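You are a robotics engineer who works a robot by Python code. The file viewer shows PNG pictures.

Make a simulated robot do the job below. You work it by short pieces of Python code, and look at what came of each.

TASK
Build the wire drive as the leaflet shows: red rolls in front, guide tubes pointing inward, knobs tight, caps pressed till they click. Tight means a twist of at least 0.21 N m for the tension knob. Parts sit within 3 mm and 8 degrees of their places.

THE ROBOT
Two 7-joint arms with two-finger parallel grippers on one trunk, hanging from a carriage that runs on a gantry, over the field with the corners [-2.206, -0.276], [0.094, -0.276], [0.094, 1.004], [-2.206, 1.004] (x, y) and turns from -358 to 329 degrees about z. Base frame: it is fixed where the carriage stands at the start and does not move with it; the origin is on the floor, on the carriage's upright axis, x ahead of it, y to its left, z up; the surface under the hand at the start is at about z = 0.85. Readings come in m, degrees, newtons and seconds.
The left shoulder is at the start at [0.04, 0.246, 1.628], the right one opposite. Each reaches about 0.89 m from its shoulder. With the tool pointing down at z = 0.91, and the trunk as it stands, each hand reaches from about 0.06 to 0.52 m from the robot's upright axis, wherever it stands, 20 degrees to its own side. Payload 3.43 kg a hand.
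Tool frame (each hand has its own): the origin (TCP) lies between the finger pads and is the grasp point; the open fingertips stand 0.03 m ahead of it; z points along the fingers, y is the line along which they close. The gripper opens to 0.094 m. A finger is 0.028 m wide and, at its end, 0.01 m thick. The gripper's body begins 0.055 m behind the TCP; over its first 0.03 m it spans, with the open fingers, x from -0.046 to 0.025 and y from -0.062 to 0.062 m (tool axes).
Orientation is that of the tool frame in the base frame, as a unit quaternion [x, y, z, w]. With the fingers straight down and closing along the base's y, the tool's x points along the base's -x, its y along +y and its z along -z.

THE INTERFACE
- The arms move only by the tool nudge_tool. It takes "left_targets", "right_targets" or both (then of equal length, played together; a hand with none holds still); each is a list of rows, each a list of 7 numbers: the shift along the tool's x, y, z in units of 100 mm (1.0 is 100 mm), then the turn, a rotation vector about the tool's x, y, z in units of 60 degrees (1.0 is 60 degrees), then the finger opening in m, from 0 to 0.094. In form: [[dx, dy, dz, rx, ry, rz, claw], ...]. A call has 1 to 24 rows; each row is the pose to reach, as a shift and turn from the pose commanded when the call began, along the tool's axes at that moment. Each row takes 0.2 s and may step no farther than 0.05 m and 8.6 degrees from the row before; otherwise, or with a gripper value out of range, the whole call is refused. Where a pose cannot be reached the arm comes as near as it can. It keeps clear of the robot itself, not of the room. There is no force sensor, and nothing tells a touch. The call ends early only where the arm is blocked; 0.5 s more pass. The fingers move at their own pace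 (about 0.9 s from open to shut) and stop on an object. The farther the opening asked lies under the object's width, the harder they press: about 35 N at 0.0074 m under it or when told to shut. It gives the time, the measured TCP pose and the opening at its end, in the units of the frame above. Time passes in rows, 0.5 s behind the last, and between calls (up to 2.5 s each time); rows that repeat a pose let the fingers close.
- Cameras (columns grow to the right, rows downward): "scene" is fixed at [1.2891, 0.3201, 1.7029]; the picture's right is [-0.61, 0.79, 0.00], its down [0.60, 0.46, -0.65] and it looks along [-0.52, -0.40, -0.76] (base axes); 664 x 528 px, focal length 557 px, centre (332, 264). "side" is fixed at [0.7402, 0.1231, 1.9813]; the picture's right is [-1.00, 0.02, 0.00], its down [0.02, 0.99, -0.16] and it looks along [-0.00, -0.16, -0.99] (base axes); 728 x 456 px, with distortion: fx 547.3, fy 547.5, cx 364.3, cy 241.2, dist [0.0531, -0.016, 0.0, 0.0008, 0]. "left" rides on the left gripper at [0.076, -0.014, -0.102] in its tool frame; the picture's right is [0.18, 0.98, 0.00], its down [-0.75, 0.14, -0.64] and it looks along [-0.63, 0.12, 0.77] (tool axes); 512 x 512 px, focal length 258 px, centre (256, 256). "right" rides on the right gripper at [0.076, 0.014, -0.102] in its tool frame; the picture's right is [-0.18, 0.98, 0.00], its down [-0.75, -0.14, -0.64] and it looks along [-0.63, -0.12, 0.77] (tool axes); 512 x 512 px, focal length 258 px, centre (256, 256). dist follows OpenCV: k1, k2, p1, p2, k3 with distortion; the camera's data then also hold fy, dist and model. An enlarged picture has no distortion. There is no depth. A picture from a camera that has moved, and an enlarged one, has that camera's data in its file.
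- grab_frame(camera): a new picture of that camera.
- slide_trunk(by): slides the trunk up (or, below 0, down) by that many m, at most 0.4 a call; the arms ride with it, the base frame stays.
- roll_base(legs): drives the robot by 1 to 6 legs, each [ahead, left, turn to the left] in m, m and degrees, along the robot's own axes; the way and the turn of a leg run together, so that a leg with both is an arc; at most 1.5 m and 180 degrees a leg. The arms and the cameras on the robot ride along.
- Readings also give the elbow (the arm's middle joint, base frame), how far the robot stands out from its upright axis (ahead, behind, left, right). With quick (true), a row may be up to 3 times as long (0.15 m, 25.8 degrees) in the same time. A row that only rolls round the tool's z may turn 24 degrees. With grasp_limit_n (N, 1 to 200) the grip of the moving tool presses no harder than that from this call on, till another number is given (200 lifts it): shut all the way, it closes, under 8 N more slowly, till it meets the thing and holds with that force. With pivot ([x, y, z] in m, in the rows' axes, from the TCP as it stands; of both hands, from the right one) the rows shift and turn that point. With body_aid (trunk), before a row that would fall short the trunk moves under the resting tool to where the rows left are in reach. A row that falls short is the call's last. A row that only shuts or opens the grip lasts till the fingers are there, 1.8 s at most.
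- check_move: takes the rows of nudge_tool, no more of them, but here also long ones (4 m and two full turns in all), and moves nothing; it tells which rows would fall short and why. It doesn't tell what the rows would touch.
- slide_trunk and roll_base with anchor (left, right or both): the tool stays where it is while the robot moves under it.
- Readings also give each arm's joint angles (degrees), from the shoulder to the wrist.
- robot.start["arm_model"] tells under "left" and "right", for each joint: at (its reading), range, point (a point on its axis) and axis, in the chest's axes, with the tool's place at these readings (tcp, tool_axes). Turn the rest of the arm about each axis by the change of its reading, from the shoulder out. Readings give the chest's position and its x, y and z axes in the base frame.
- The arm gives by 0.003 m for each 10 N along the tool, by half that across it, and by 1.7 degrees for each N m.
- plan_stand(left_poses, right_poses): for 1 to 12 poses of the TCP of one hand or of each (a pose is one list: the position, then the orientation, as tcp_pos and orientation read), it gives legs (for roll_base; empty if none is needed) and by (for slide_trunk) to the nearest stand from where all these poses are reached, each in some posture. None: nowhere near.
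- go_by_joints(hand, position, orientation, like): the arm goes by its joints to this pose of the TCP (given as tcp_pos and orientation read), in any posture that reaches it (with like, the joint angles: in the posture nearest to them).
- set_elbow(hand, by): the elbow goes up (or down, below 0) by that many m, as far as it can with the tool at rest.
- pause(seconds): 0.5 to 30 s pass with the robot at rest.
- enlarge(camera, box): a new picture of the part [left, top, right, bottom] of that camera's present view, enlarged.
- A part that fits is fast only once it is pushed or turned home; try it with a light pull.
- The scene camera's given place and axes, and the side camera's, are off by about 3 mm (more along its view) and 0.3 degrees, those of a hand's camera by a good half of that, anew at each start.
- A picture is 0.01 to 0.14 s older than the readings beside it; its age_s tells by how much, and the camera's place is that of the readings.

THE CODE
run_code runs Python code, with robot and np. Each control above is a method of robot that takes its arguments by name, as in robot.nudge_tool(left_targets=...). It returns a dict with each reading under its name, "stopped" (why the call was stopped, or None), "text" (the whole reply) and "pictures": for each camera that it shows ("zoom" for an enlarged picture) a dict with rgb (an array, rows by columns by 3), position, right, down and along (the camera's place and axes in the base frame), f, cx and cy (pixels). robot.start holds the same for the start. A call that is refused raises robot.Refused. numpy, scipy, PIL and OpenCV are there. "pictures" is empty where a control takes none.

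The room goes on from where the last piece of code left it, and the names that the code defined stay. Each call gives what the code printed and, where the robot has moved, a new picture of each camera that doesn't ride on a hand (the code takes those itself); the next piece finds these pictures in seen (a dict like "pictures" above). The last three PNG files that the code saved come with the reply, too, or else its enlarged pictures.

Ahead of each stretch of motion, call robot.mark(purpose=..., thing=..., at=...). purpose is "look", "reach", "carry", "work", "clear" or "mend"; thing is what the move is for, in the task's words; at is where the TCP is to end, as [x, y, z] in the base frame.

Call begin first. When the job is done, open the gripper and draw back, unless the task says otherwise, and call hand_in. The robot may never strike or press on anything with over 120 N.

Request:
begin()

```text
The code runs in /workdir/runs/start0.
time: 0.0
left_tcp_pos: [0.6006, 0.2228, 1.1952]
left_orientation: [0.0, 1.0, 0.0, 0.0]
left_finger_gap: 0.0943
left_joint angles: [30.9, -1.3, -1.6, 69.1, -1.5, -100.0, 3.6]
left_elbow: [0.2414, 0.238, 1.3518]
right_tcp_pos: [0.4846, -0.2669, 1.1631]
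right_orientation: [0.0, 1.0, 0.0, 0.0]
right_finger_gap: 0.0939
right_joint angles: [11.3, -4.7, 13.0, 92.8, -29.1, -104.6, 16.3]
right_elbow: [0.1367, -0.2248, 1.2999]
trunk travel left (down, up): [-0.781, 0.0]
robot x, y, heading: [0.0017, 0.0021, 0.0]
stands out: [0.648, 0.094, 0.305, 0.337]
chest position: [0.0004, 0.0004, 1.6282]
chest axes: [[1.0, 0.0, 0.0], [0.0, 1.0, 0.0], [0.0, 0.0, 1.0]]
at 0 s; pictures: scene, side
```

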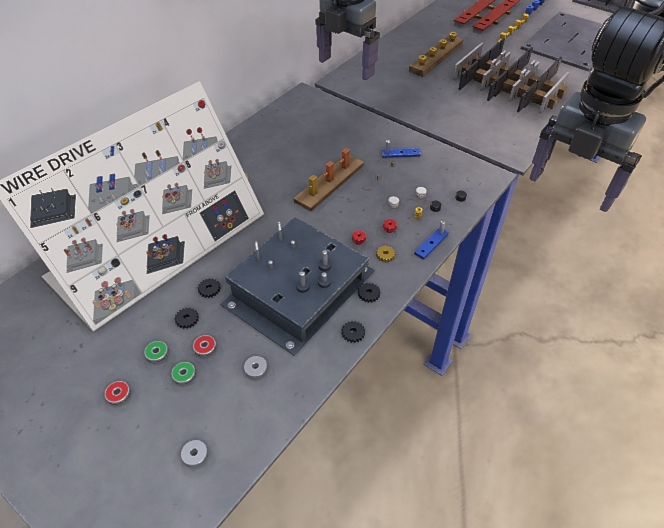

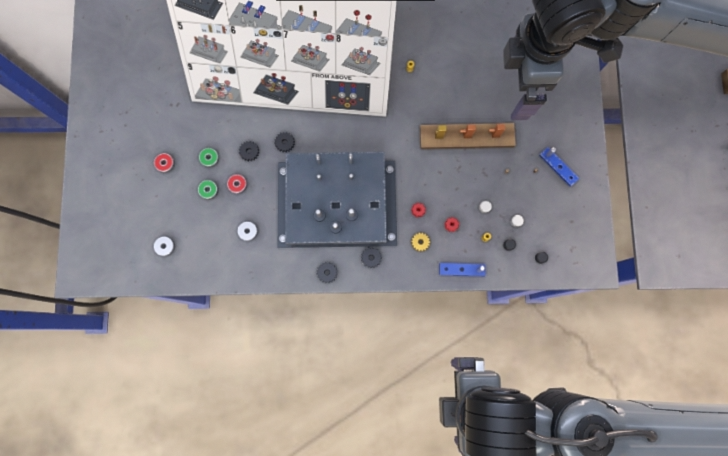

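```python
from PIL import Image
import cv2, json
def save(p,name,scale=1):
    im=Image.fromarray(p['rgb'])
    if scale!=1: im=im.resize((int(im.width*scale),int(im.height*scale)),Image.LANCZOS)
    im.save(name)
print(robot.start.keys())
for k,v in robot.start.items():
    if k not in('pictures','text'): print(k,v)
r=robot.enlarge(camera='scene',box=[0,70,270,340])
z=r['pictures']['zoom']; print(z['rgb'].shape,{k:v for k,v in z.items() if k!='rgb'})
save(z,'leaf.png',1)
print(r['text'])
```

```text
dict_keys(['stopped', 'text', 'time', 'left_tcp_pos', 'left_orientation', 'left_finger_gap', 'left_joint angles', 'left_elbow', 'right_tcp_pos', 'right_orientation', 'right_finger_gap', 'right_joint angles', 'right_elbow', 'trunk travel left (down, up)', 'robot x, y, heading', 'stands out', 'chest position', 'chest axes', 'pictures', 'arm_model'])
stopped None
time 0.0
left_tcp_pos [0.6006, 0.2228, 1.1952]
left_orientation [0.0, 1.0, 0.0, 0.0]
left_finger_gap 0.0943
left_joint angles [30.9, -1.3, -1.6, 69.1, -1.5, -100.0, 3.6]
left_elbow [0.2414, 0.238, 1.3518]
right_tcp_pos [0.4846, -0.2669, 1.1631]
right_orientation [0.0, 1.0, 0.0, 0.0]
right_finger_gap 0.0939
right_joint angles [11.3, -4.7, 13.0, 92.8, -29.1, -104.6, 16.3]
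right_elbow [0.1367, -0.2248, 1.2999]
trunk travel left (down, up) [-0.781, 0.0]
robot x, y, heading [0.0017, 0.0021, 0.0]
stands out [0.648, 0.094, 0.305, 0.337]
chest position [0.0004, 0.0004, 1.6282]
chest axes [[1.0, 0.0, 0.0], [0.0, 1.0, 0.0], [0.0, 0.0, 1.0]]
arm_model {'left': {'at': [30.93, -1.3, -1.64, 69.09, -1.55, -100.04, 3.6], 'range': [[-66.0, 170.0], [-23.0, 147.0], [-147.0, 147.0], [2.0, 144.0], [-84.0, 84.0], [-115.0, 115.0], [-172.0, 172.0]], 'point': [[0.04, 0.1732, 0.0], [0.04, 0.2462, 0.0], [0.0922, 0.2439, -0.0871], [0.2409, 0.2376, -0.2744], [0.5249, 0.2274, -0.2558], [0.6017, 0.2225, -0.2422], [0.6017, 0.2225, -0.2972]], 'axis': [[0.0, -1.0, 0.0], [0.8578, 0.0, 0.514], [-0.5139, 0.0227, 0.8575], [-0.0363, -0.9993, 0.0047], [-0.1742, 0.011, 0.9847], [-0.0629, -0.998, 0.0], [-0.0001, 0.0, 1.0]], 'slides': [False, False, False, False, False, False, False], 'tcp': [0.6017, 0.2225, -0.4322], 'tool_axes': [[-1.0, 0.0001, -0.0001], [0.0001, 1.0, 0.0], [0.0001, 0.0, -1.0]]}, 'right': {'at': [11.27, -4.68, 13.02, 92.79, -29.05, -104.56, 16.32], 'range': [[-66.0, 170.0], [-23.0, 147.0], [-147.0, 147.0], [2.0, 144.0], [-84.0, 84.0], [-115.0, 115.0], [-172.0, 172.0]], 'point': [[0.04, -0.1732, 0.0], [0.04, -0.2462, 0.0], [0.0598, -0.2379, -0.0993], [0.136, -0.2256, -0.3257], [0.412, -0.288, -0.2938], [0.4846, -0.2667, -0.2742], [0.4846, -0.2667, -0.3292]], 'axis': [[0.0, -1.0, 0.0], [-0.9807, 0.0, -0.1955], [0.1948, 0.0816, -0.9774], [-0.2055, -0.971, -0.122], [0.2412, 0.0706, -0.9679], [0.281, -0.9597, 0.0], [0.0, 0.0, -1.0]], 'slides': [False, False, False, False, False, False, False], 'tcp': [0.4846, -0.2667, -0.4642], 'tool_axes': [[-1.0, 0.0, 0.0], [0.0, 1.0, 0.0], [0.0, 0.0, -1.0]]}}
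(528, 664, 3) {'position': array([1.2891, 0.3201, 1.7029]), 'right': array([-0.6124,  0.7905,  0.    ]), 'down': array([ 0.5984,  0.4636, -0.6535]), 'along': array([-0.5166, -0.4002, -0.7569]), 'f': 1089.8, 'cx': 649.2, 'cy': 379.4, 'age_s': 0.025}
1.96 times; it has an f, cx and cy of its own
at 0 s; pictures: leaf.png
```

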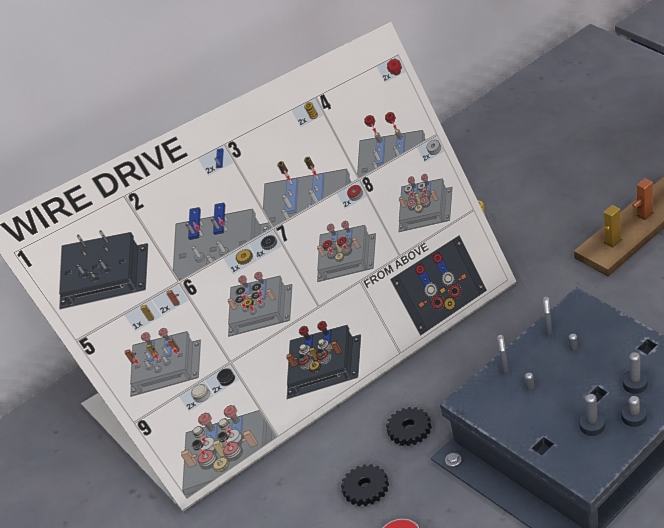

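```python
def zoom(cam,box,name=None,scale=1):
    r=robot.enlarge(camera=cam,box=[int(b) for b in box]); z=r['pictures']['zoom']
    if name: save(z,name,scale)
    return z
zoom('scene',[15,165,110,240],'a.png',1.5)
zoom('scene',[72,138,177,220],'b.png',1.5)
zoom('scene',[130,95,235,178],'c.png',1.5)
```

```text
at 0 s; pictures: a.png, b.png, c.png
```

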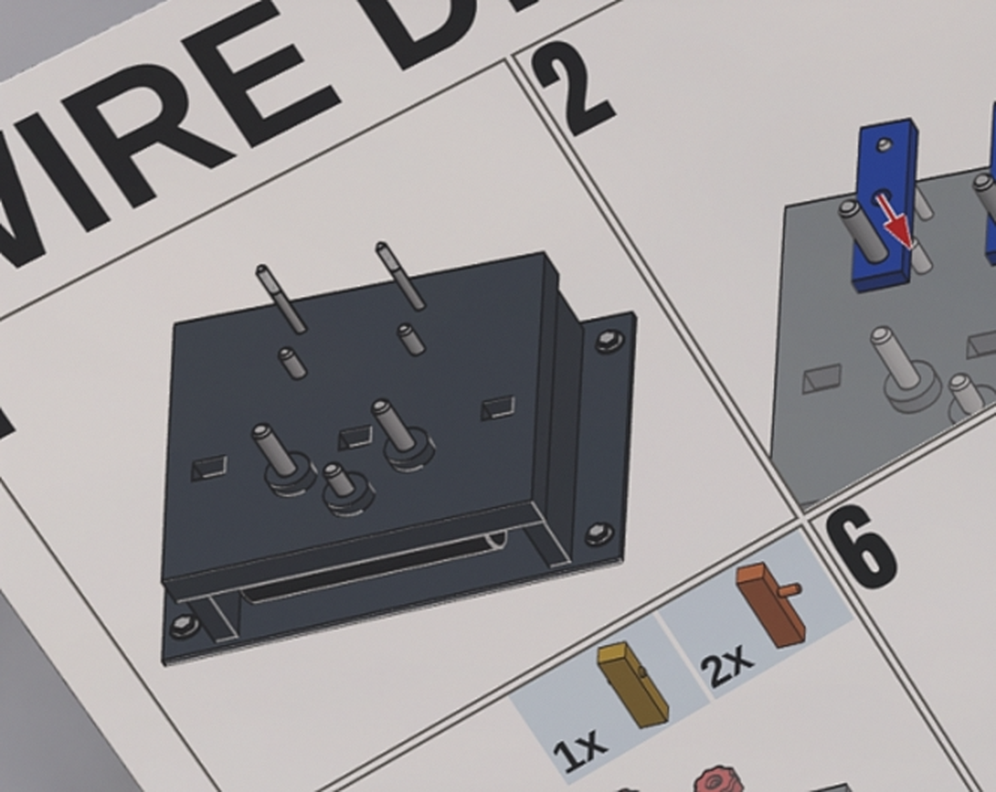

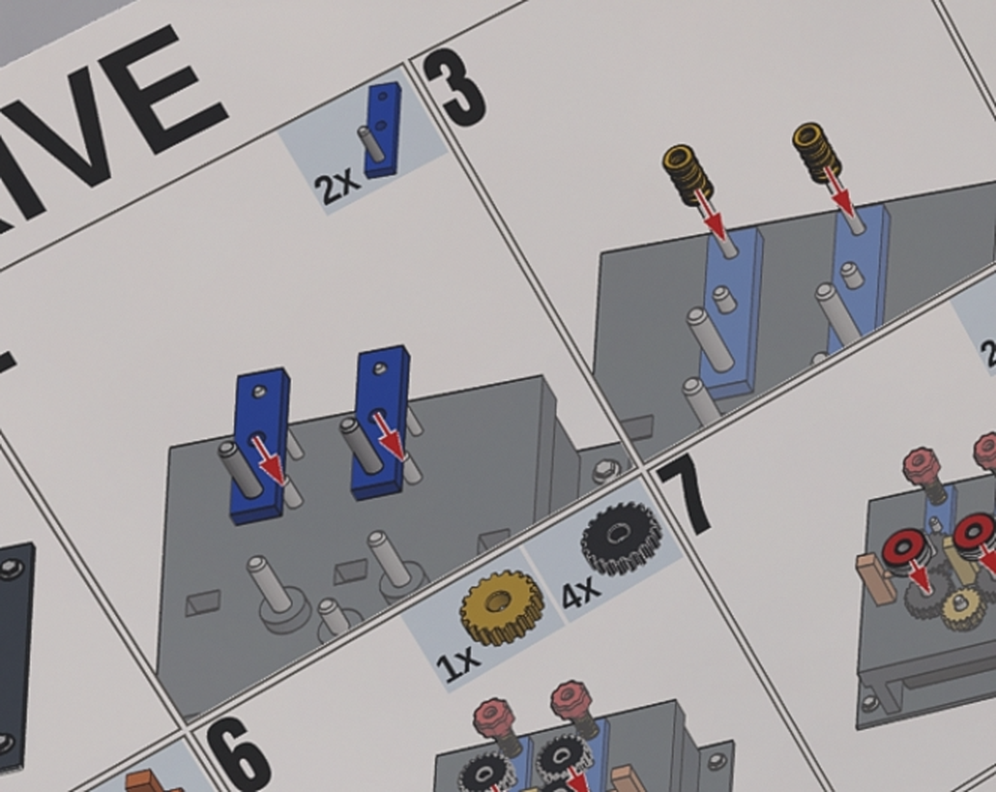

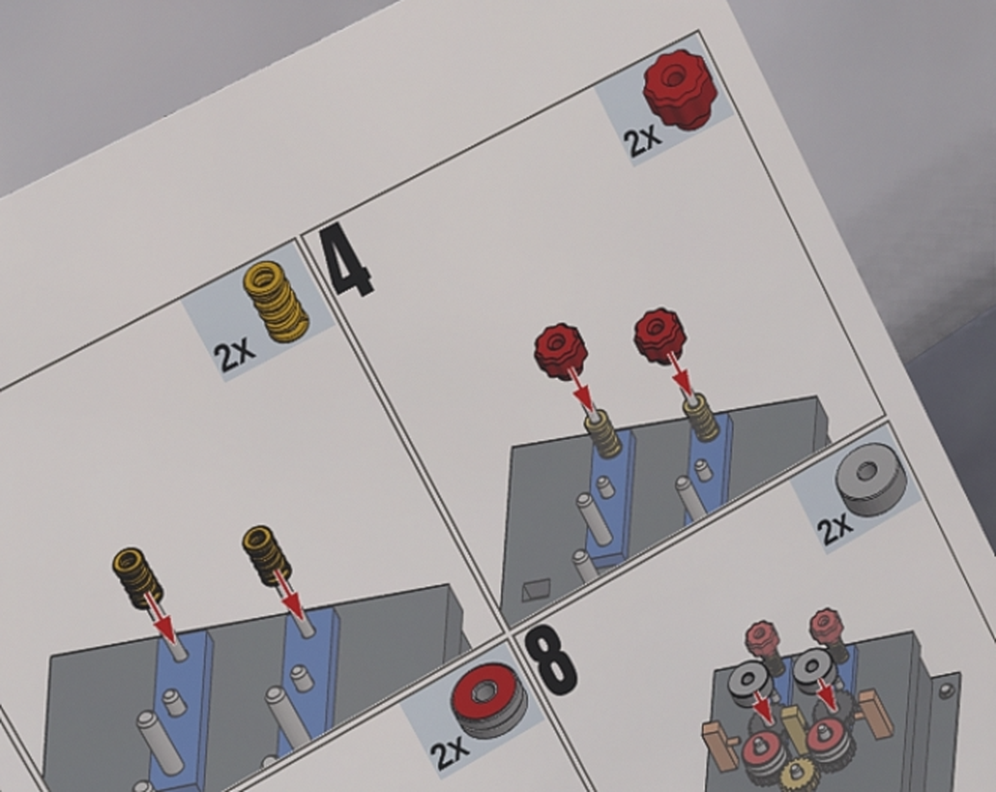

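```python
zoom('scene',[50,195,155,280],'a.png',1.5)
zoom('scene',[140,140,245,224],'b.png',1.5)
zoom('scene',[75,250,180,332],'c.png',1.5)
```

```text
at 0 s; pictures: a.png, b.png, c.png
```

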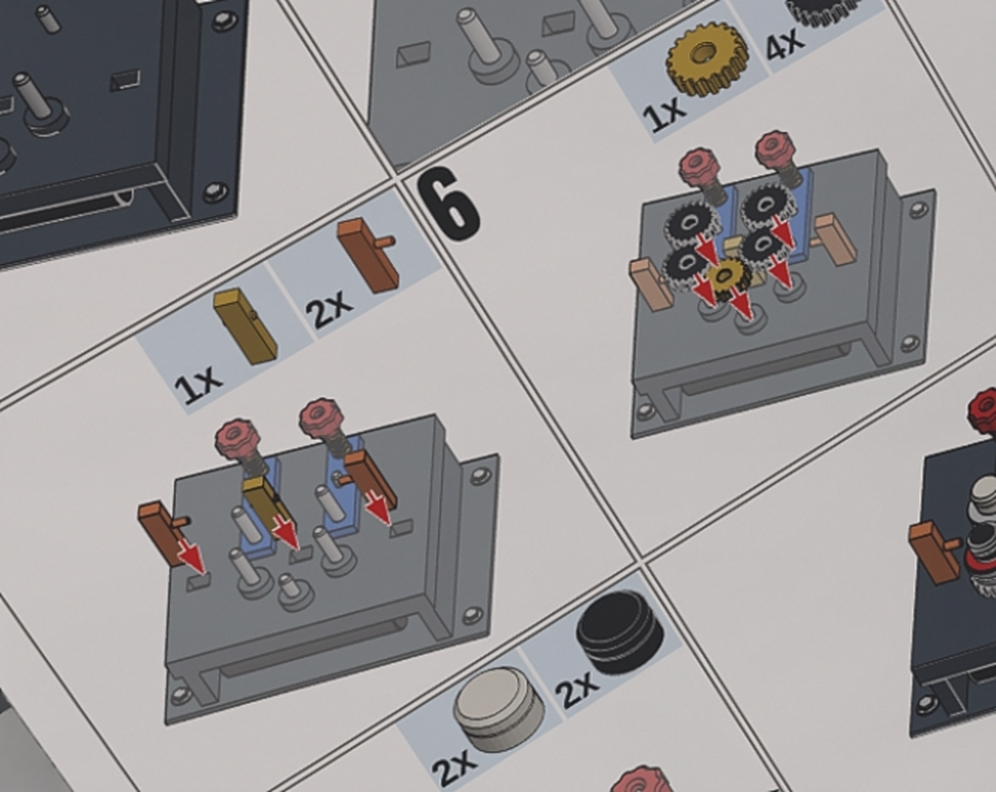

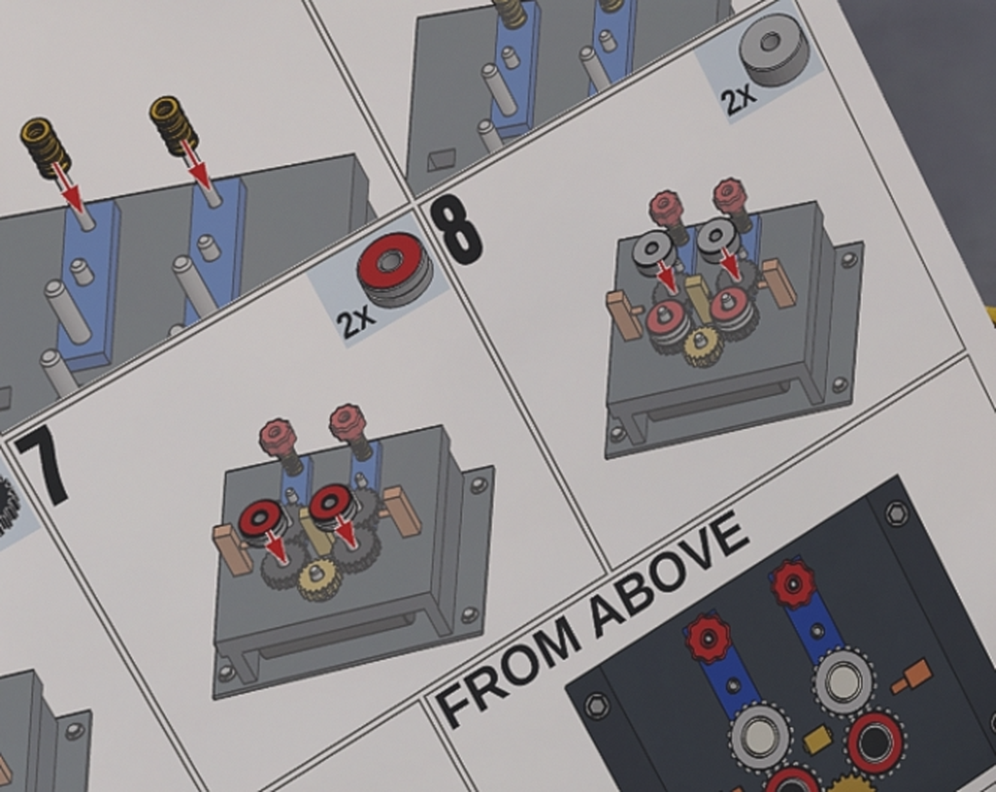

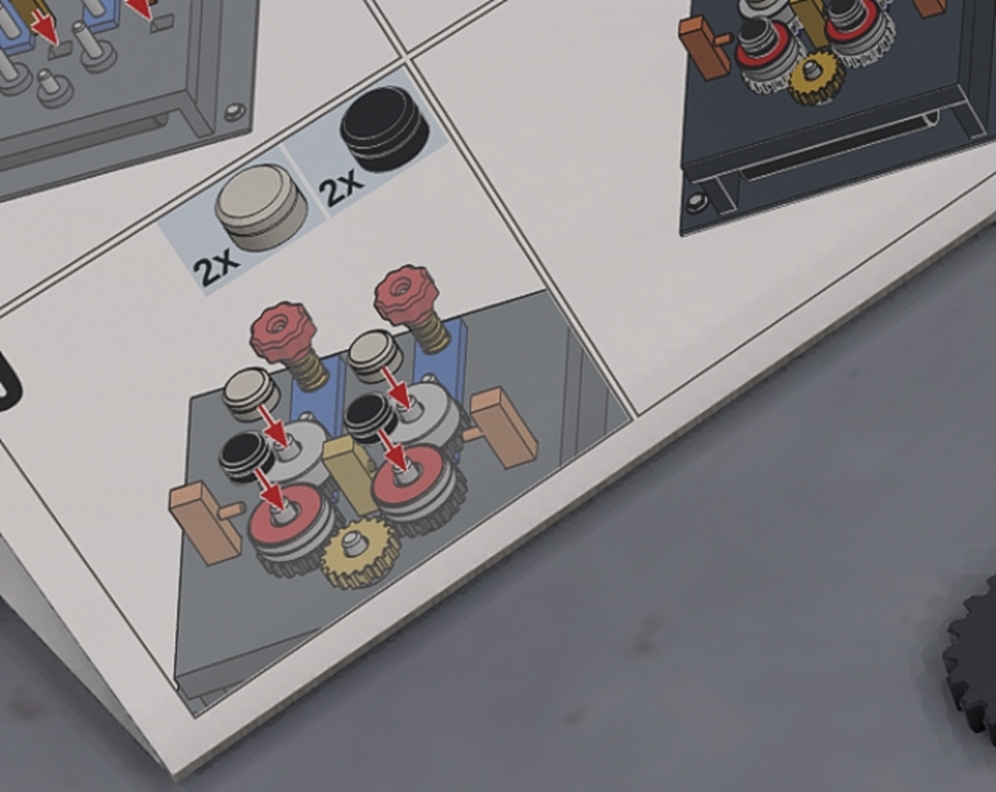

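```python
zoom('scene',[135,190,255,284],'a.png',1.5)
zoom('side',[300,60,400,120],'b.png',1.5)
zoom('side',[175,0,400,120],'c.png',1.8)
```

```text
at 0 s; pictures: a.png, b.png, c.png
```

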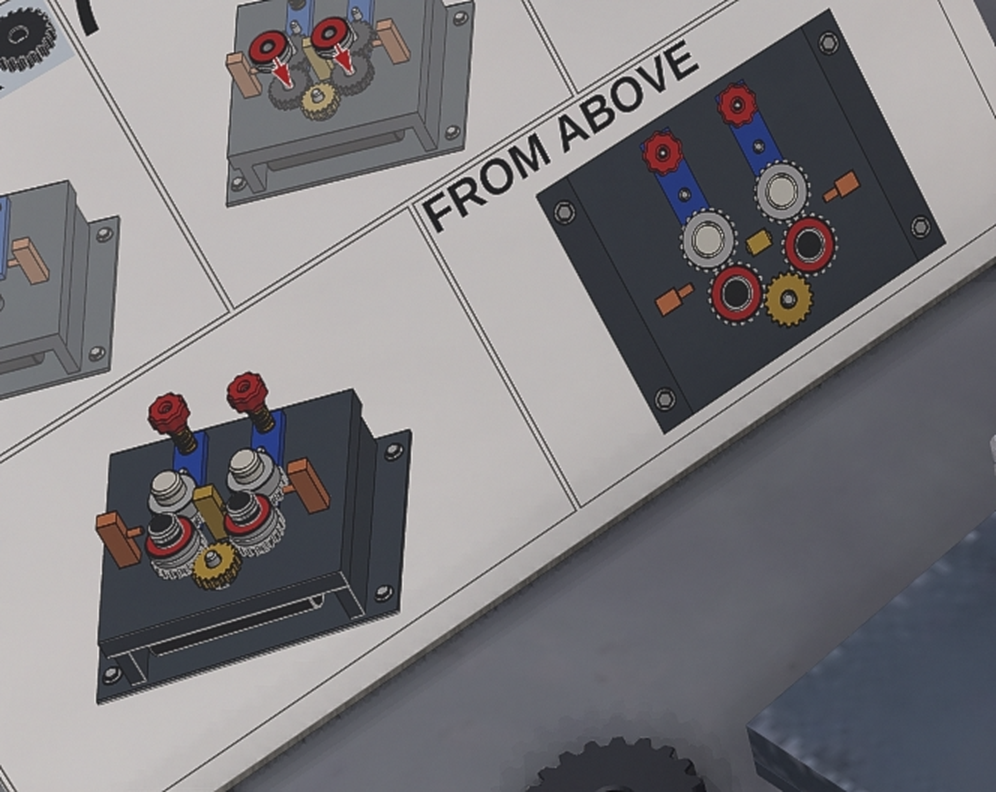

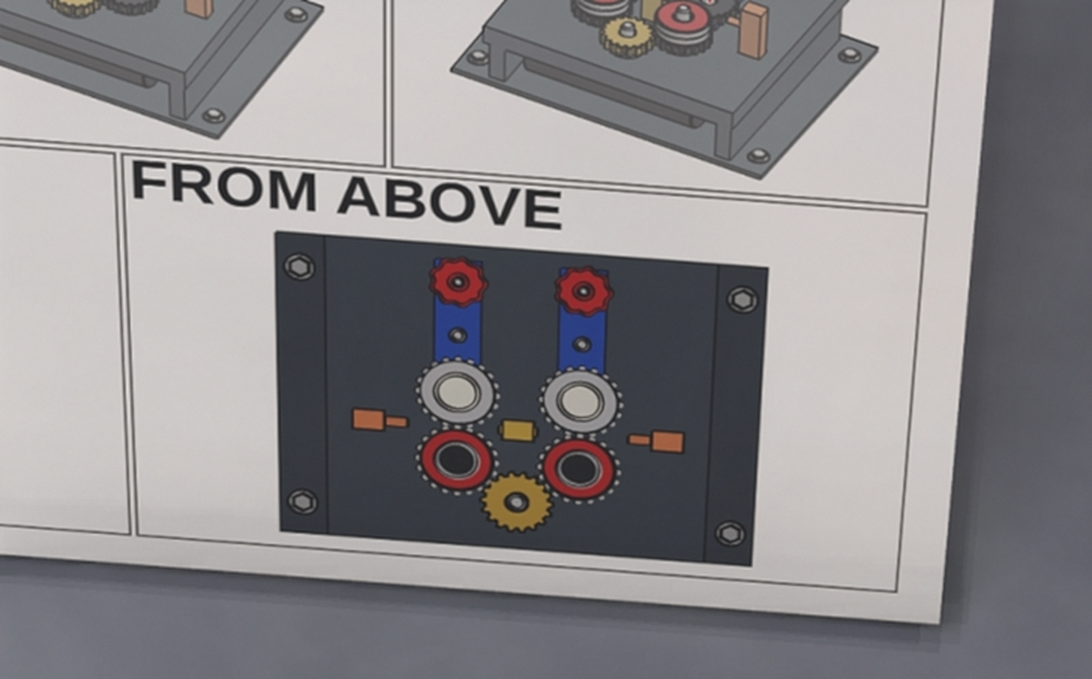

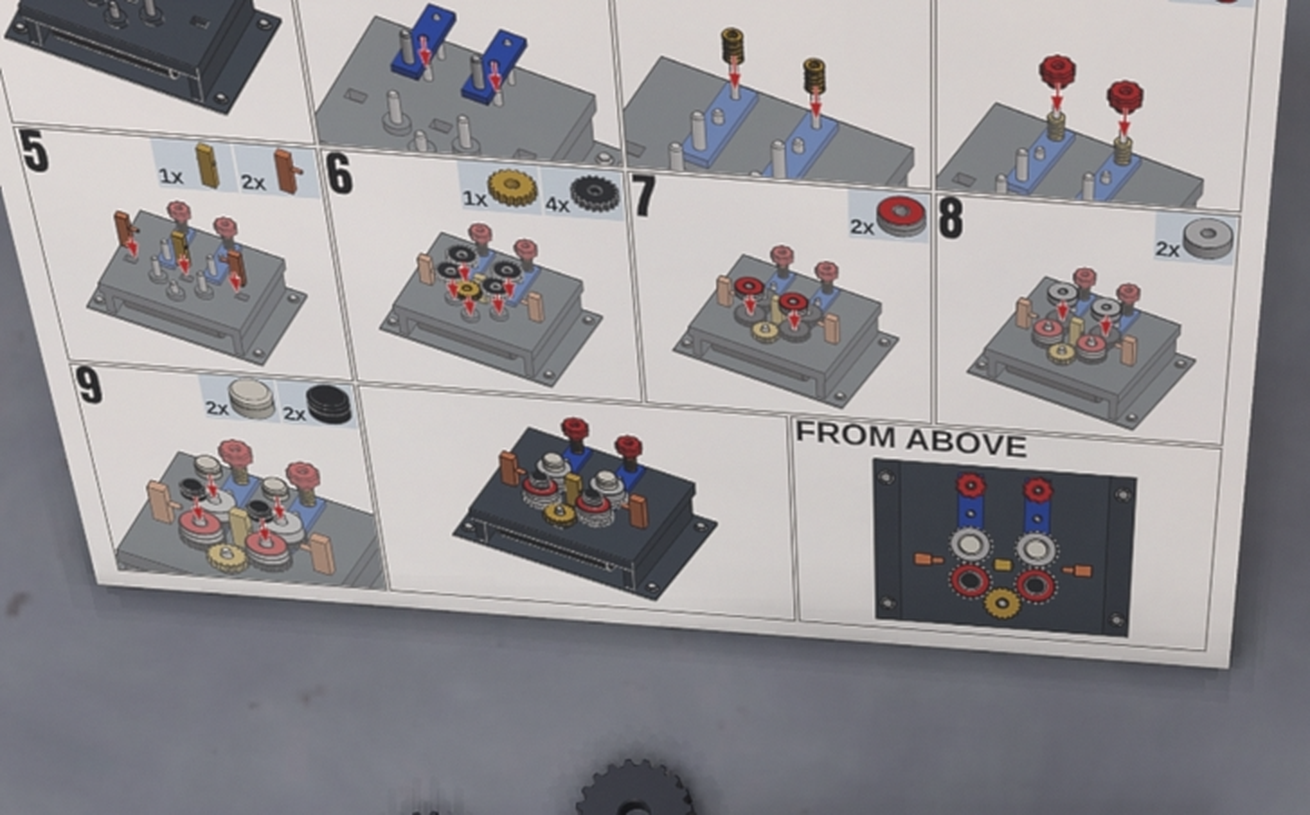

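```python
zoom('side',[265,140,410,255],'a.png',1.8)
zoom('side',[400,180,560,285],'b.png',1.8)
zoom('side',[400,100,590,200],'c.png',1.8)
```

```text
at 0 s; pictures: a.png, b.png, c.png
```

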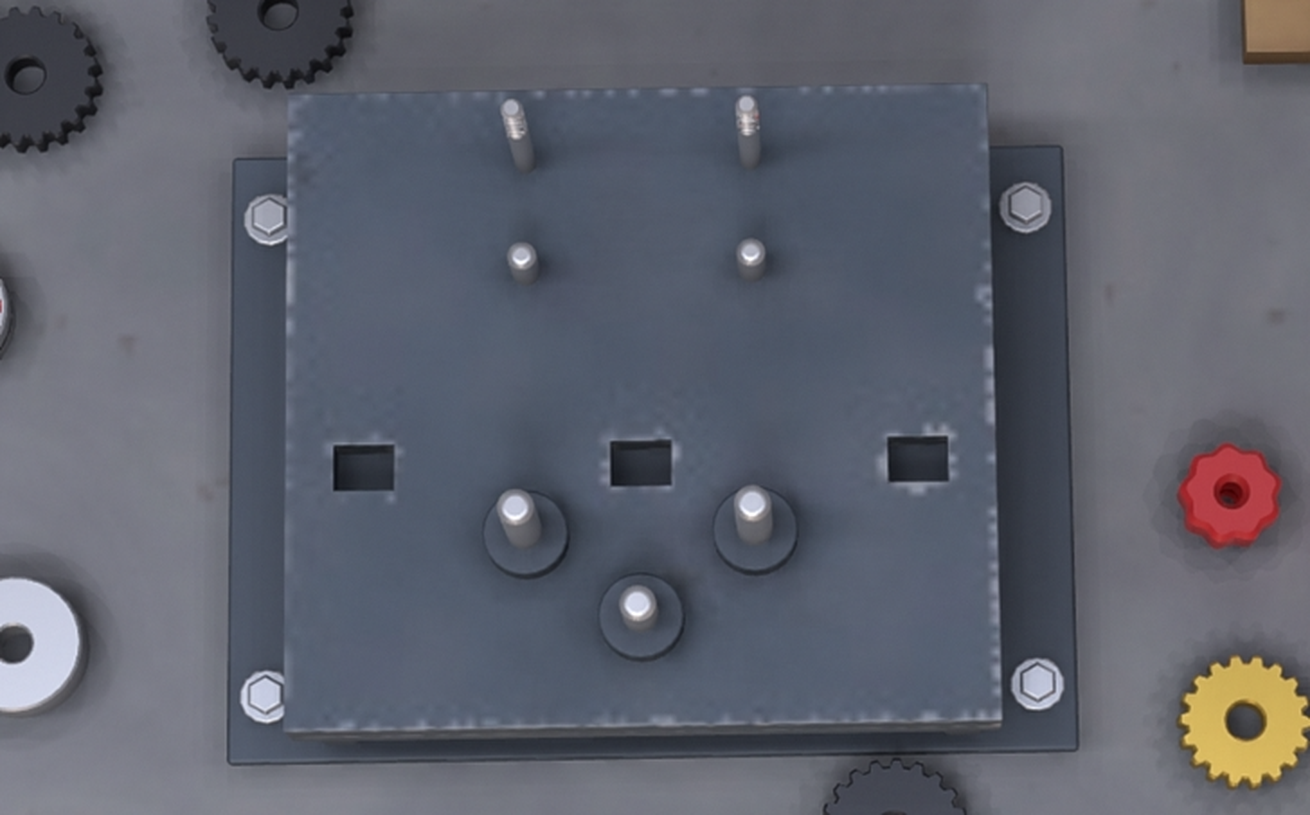

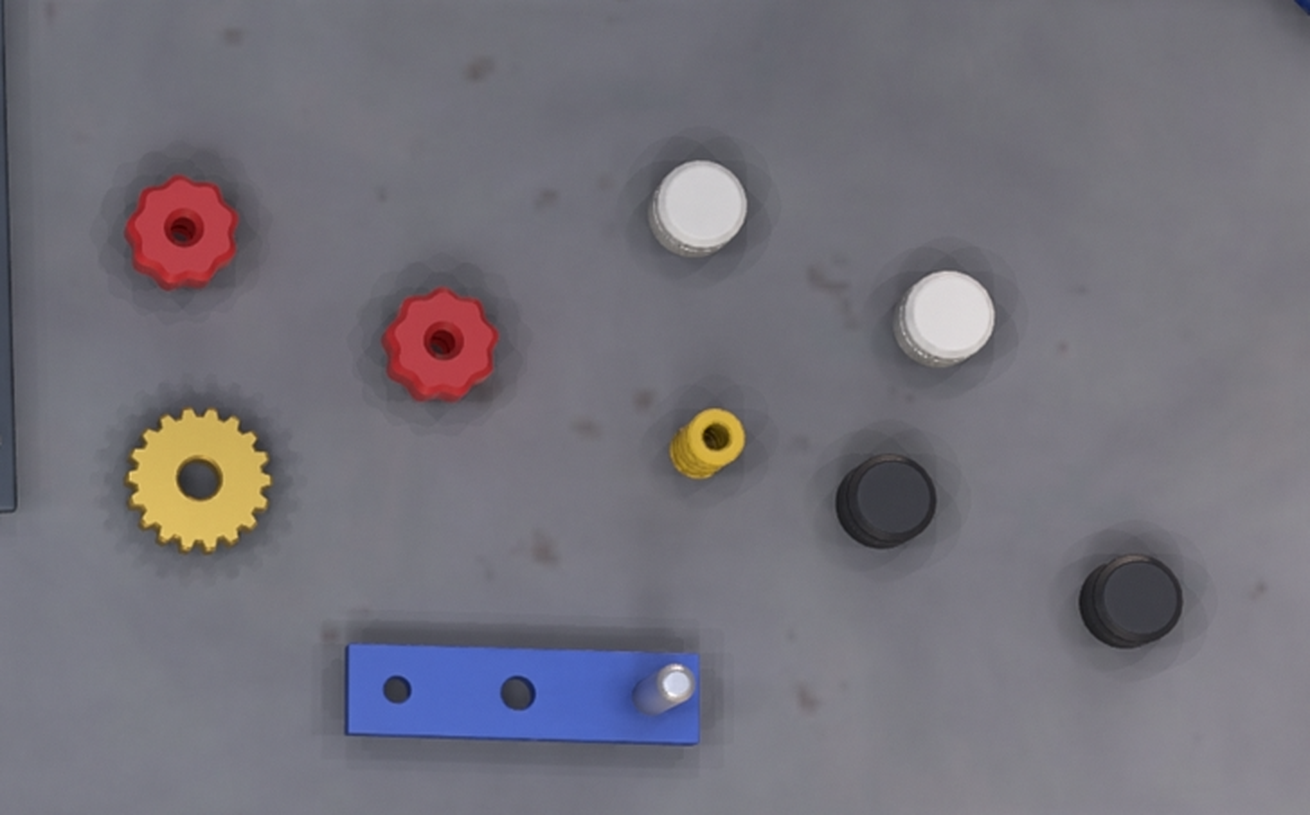

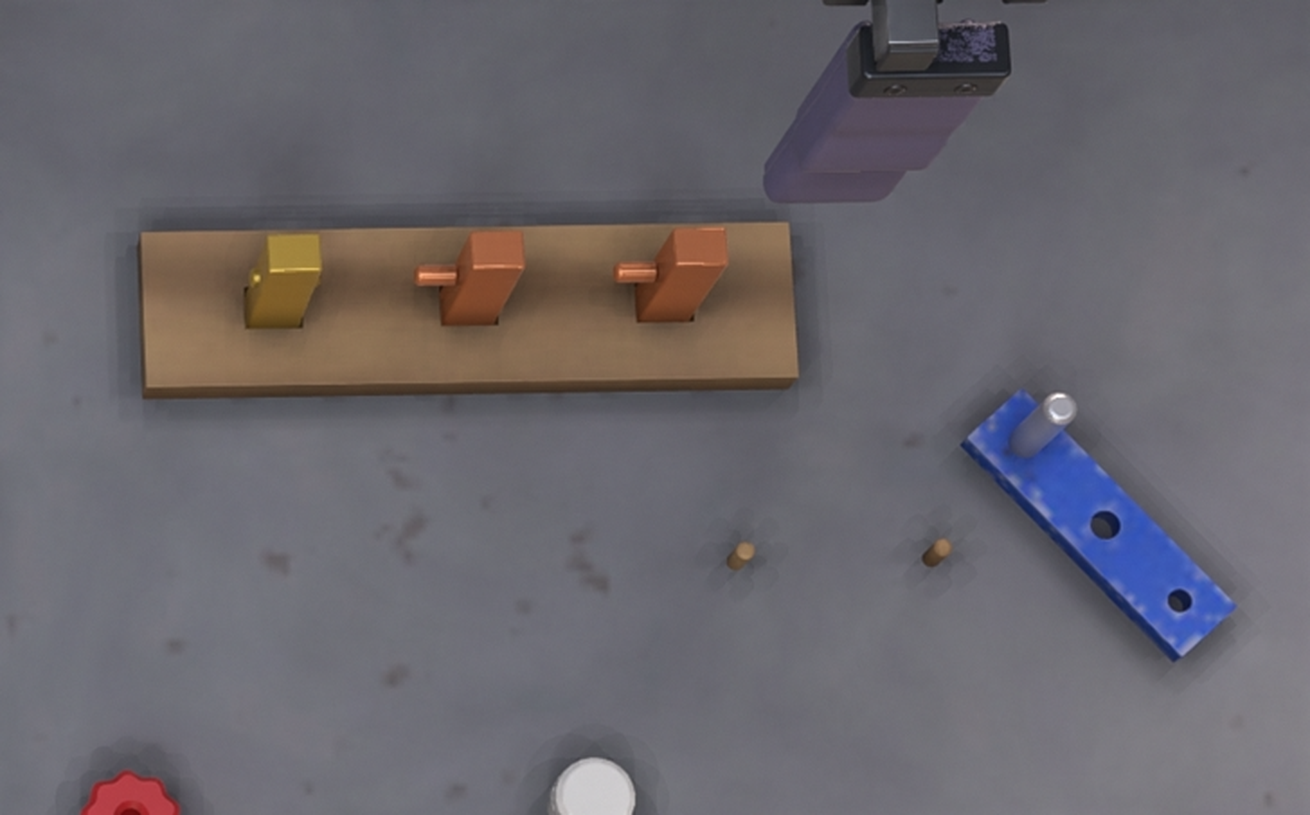

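```python
zoom('scene',[215,210,385,355],'a.png',1.8)
zoom('scene',[345,175,475,275],'b.png',1.8)
zoom('scene',[285,125,425,220],'c.png',1.8)
```

```text
at 0 s; pictures: a.png, b.png, c.png
```

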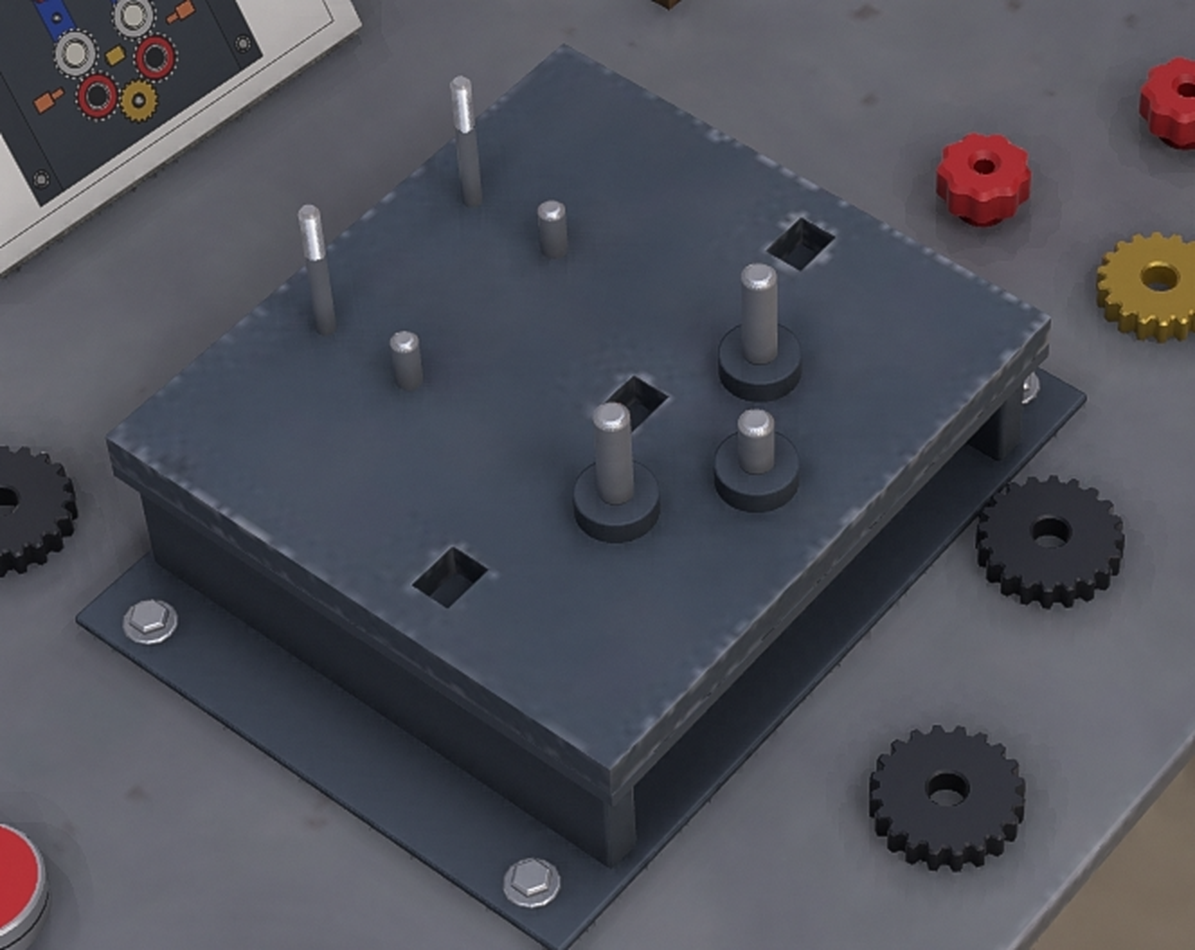

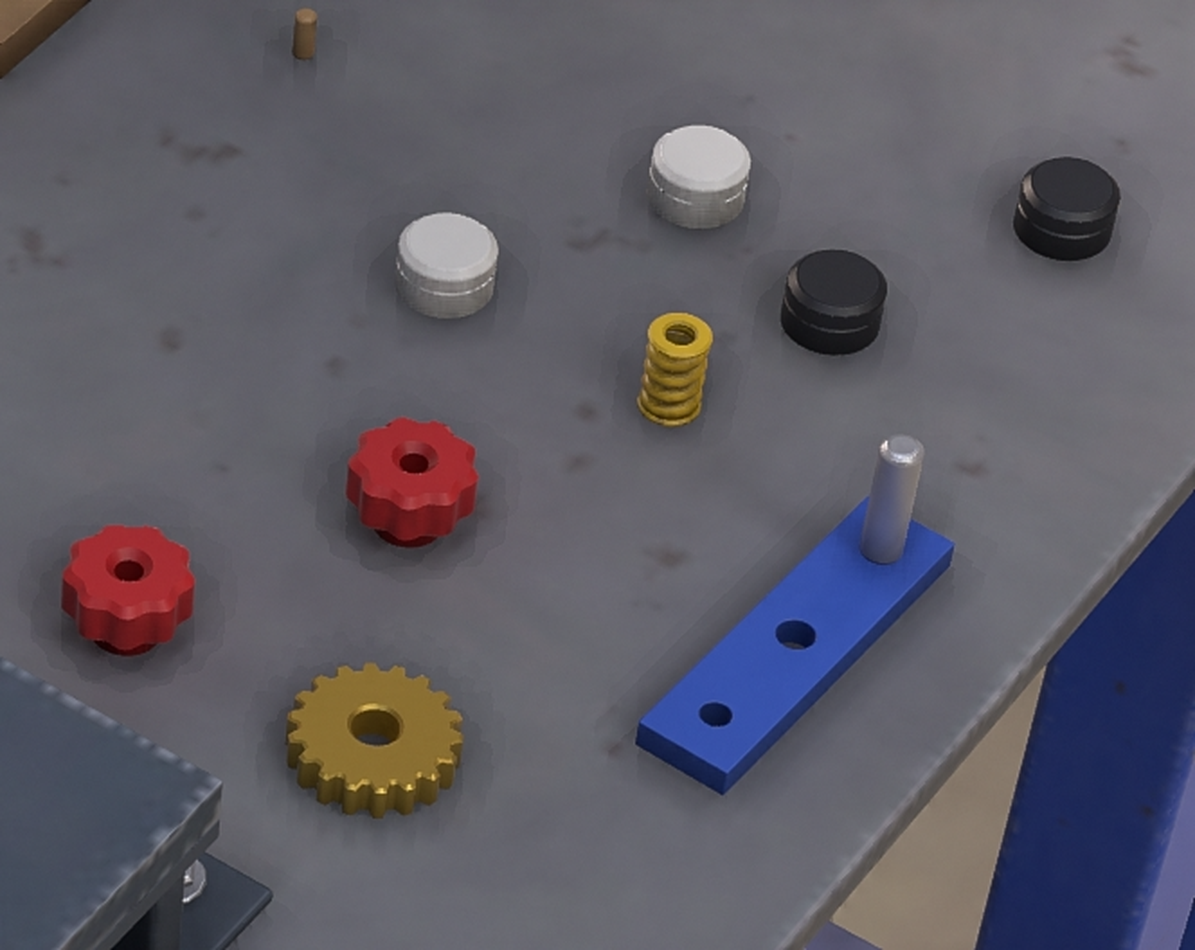

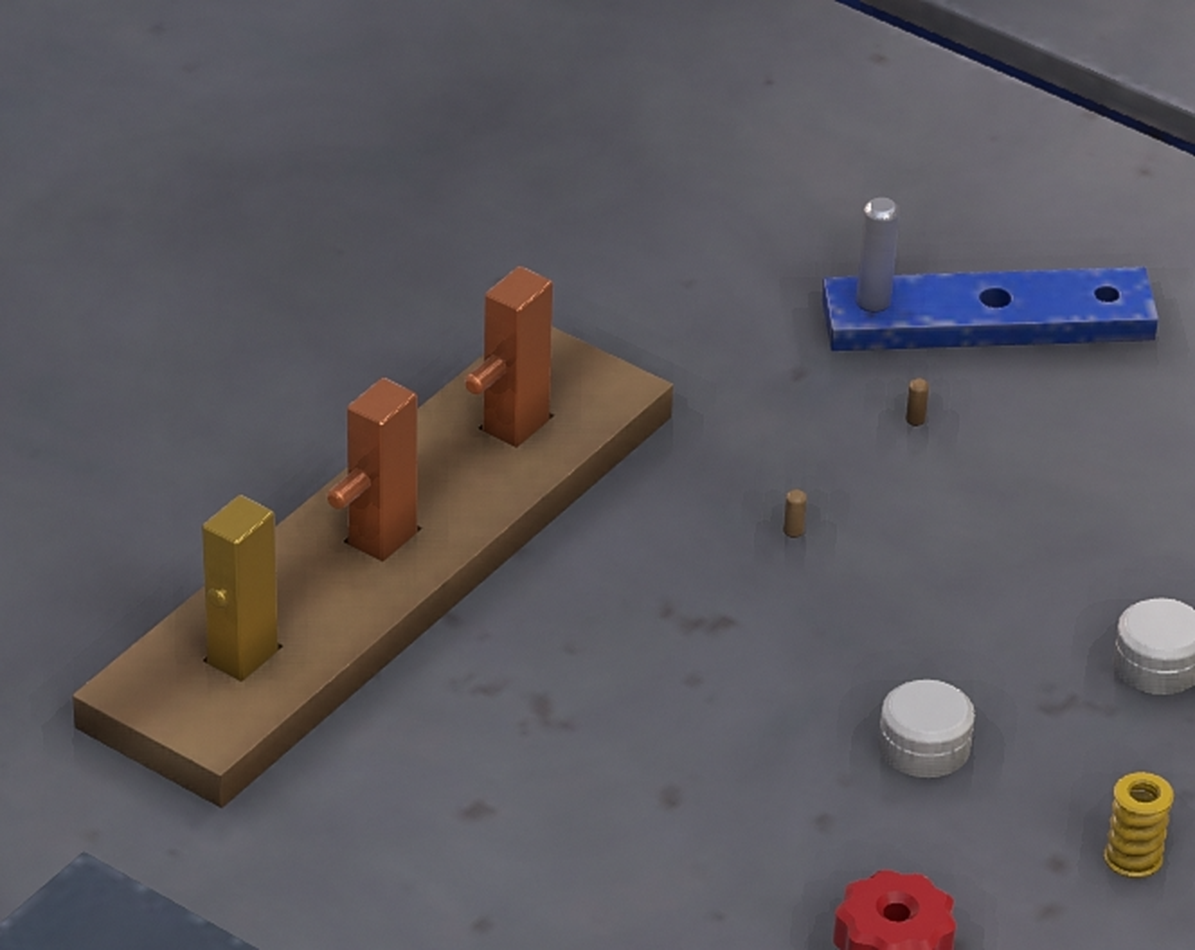

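```python
zoom('side',[140,120,310,270],'a.png',1.8)
zoom('side',[360,20,480,100],'b.png',1.5)
zoom('scene',[90,265,280,475],'c.png',1.8)
```

```text
at 0 s; pictures: a.png, b.png, c.png
```

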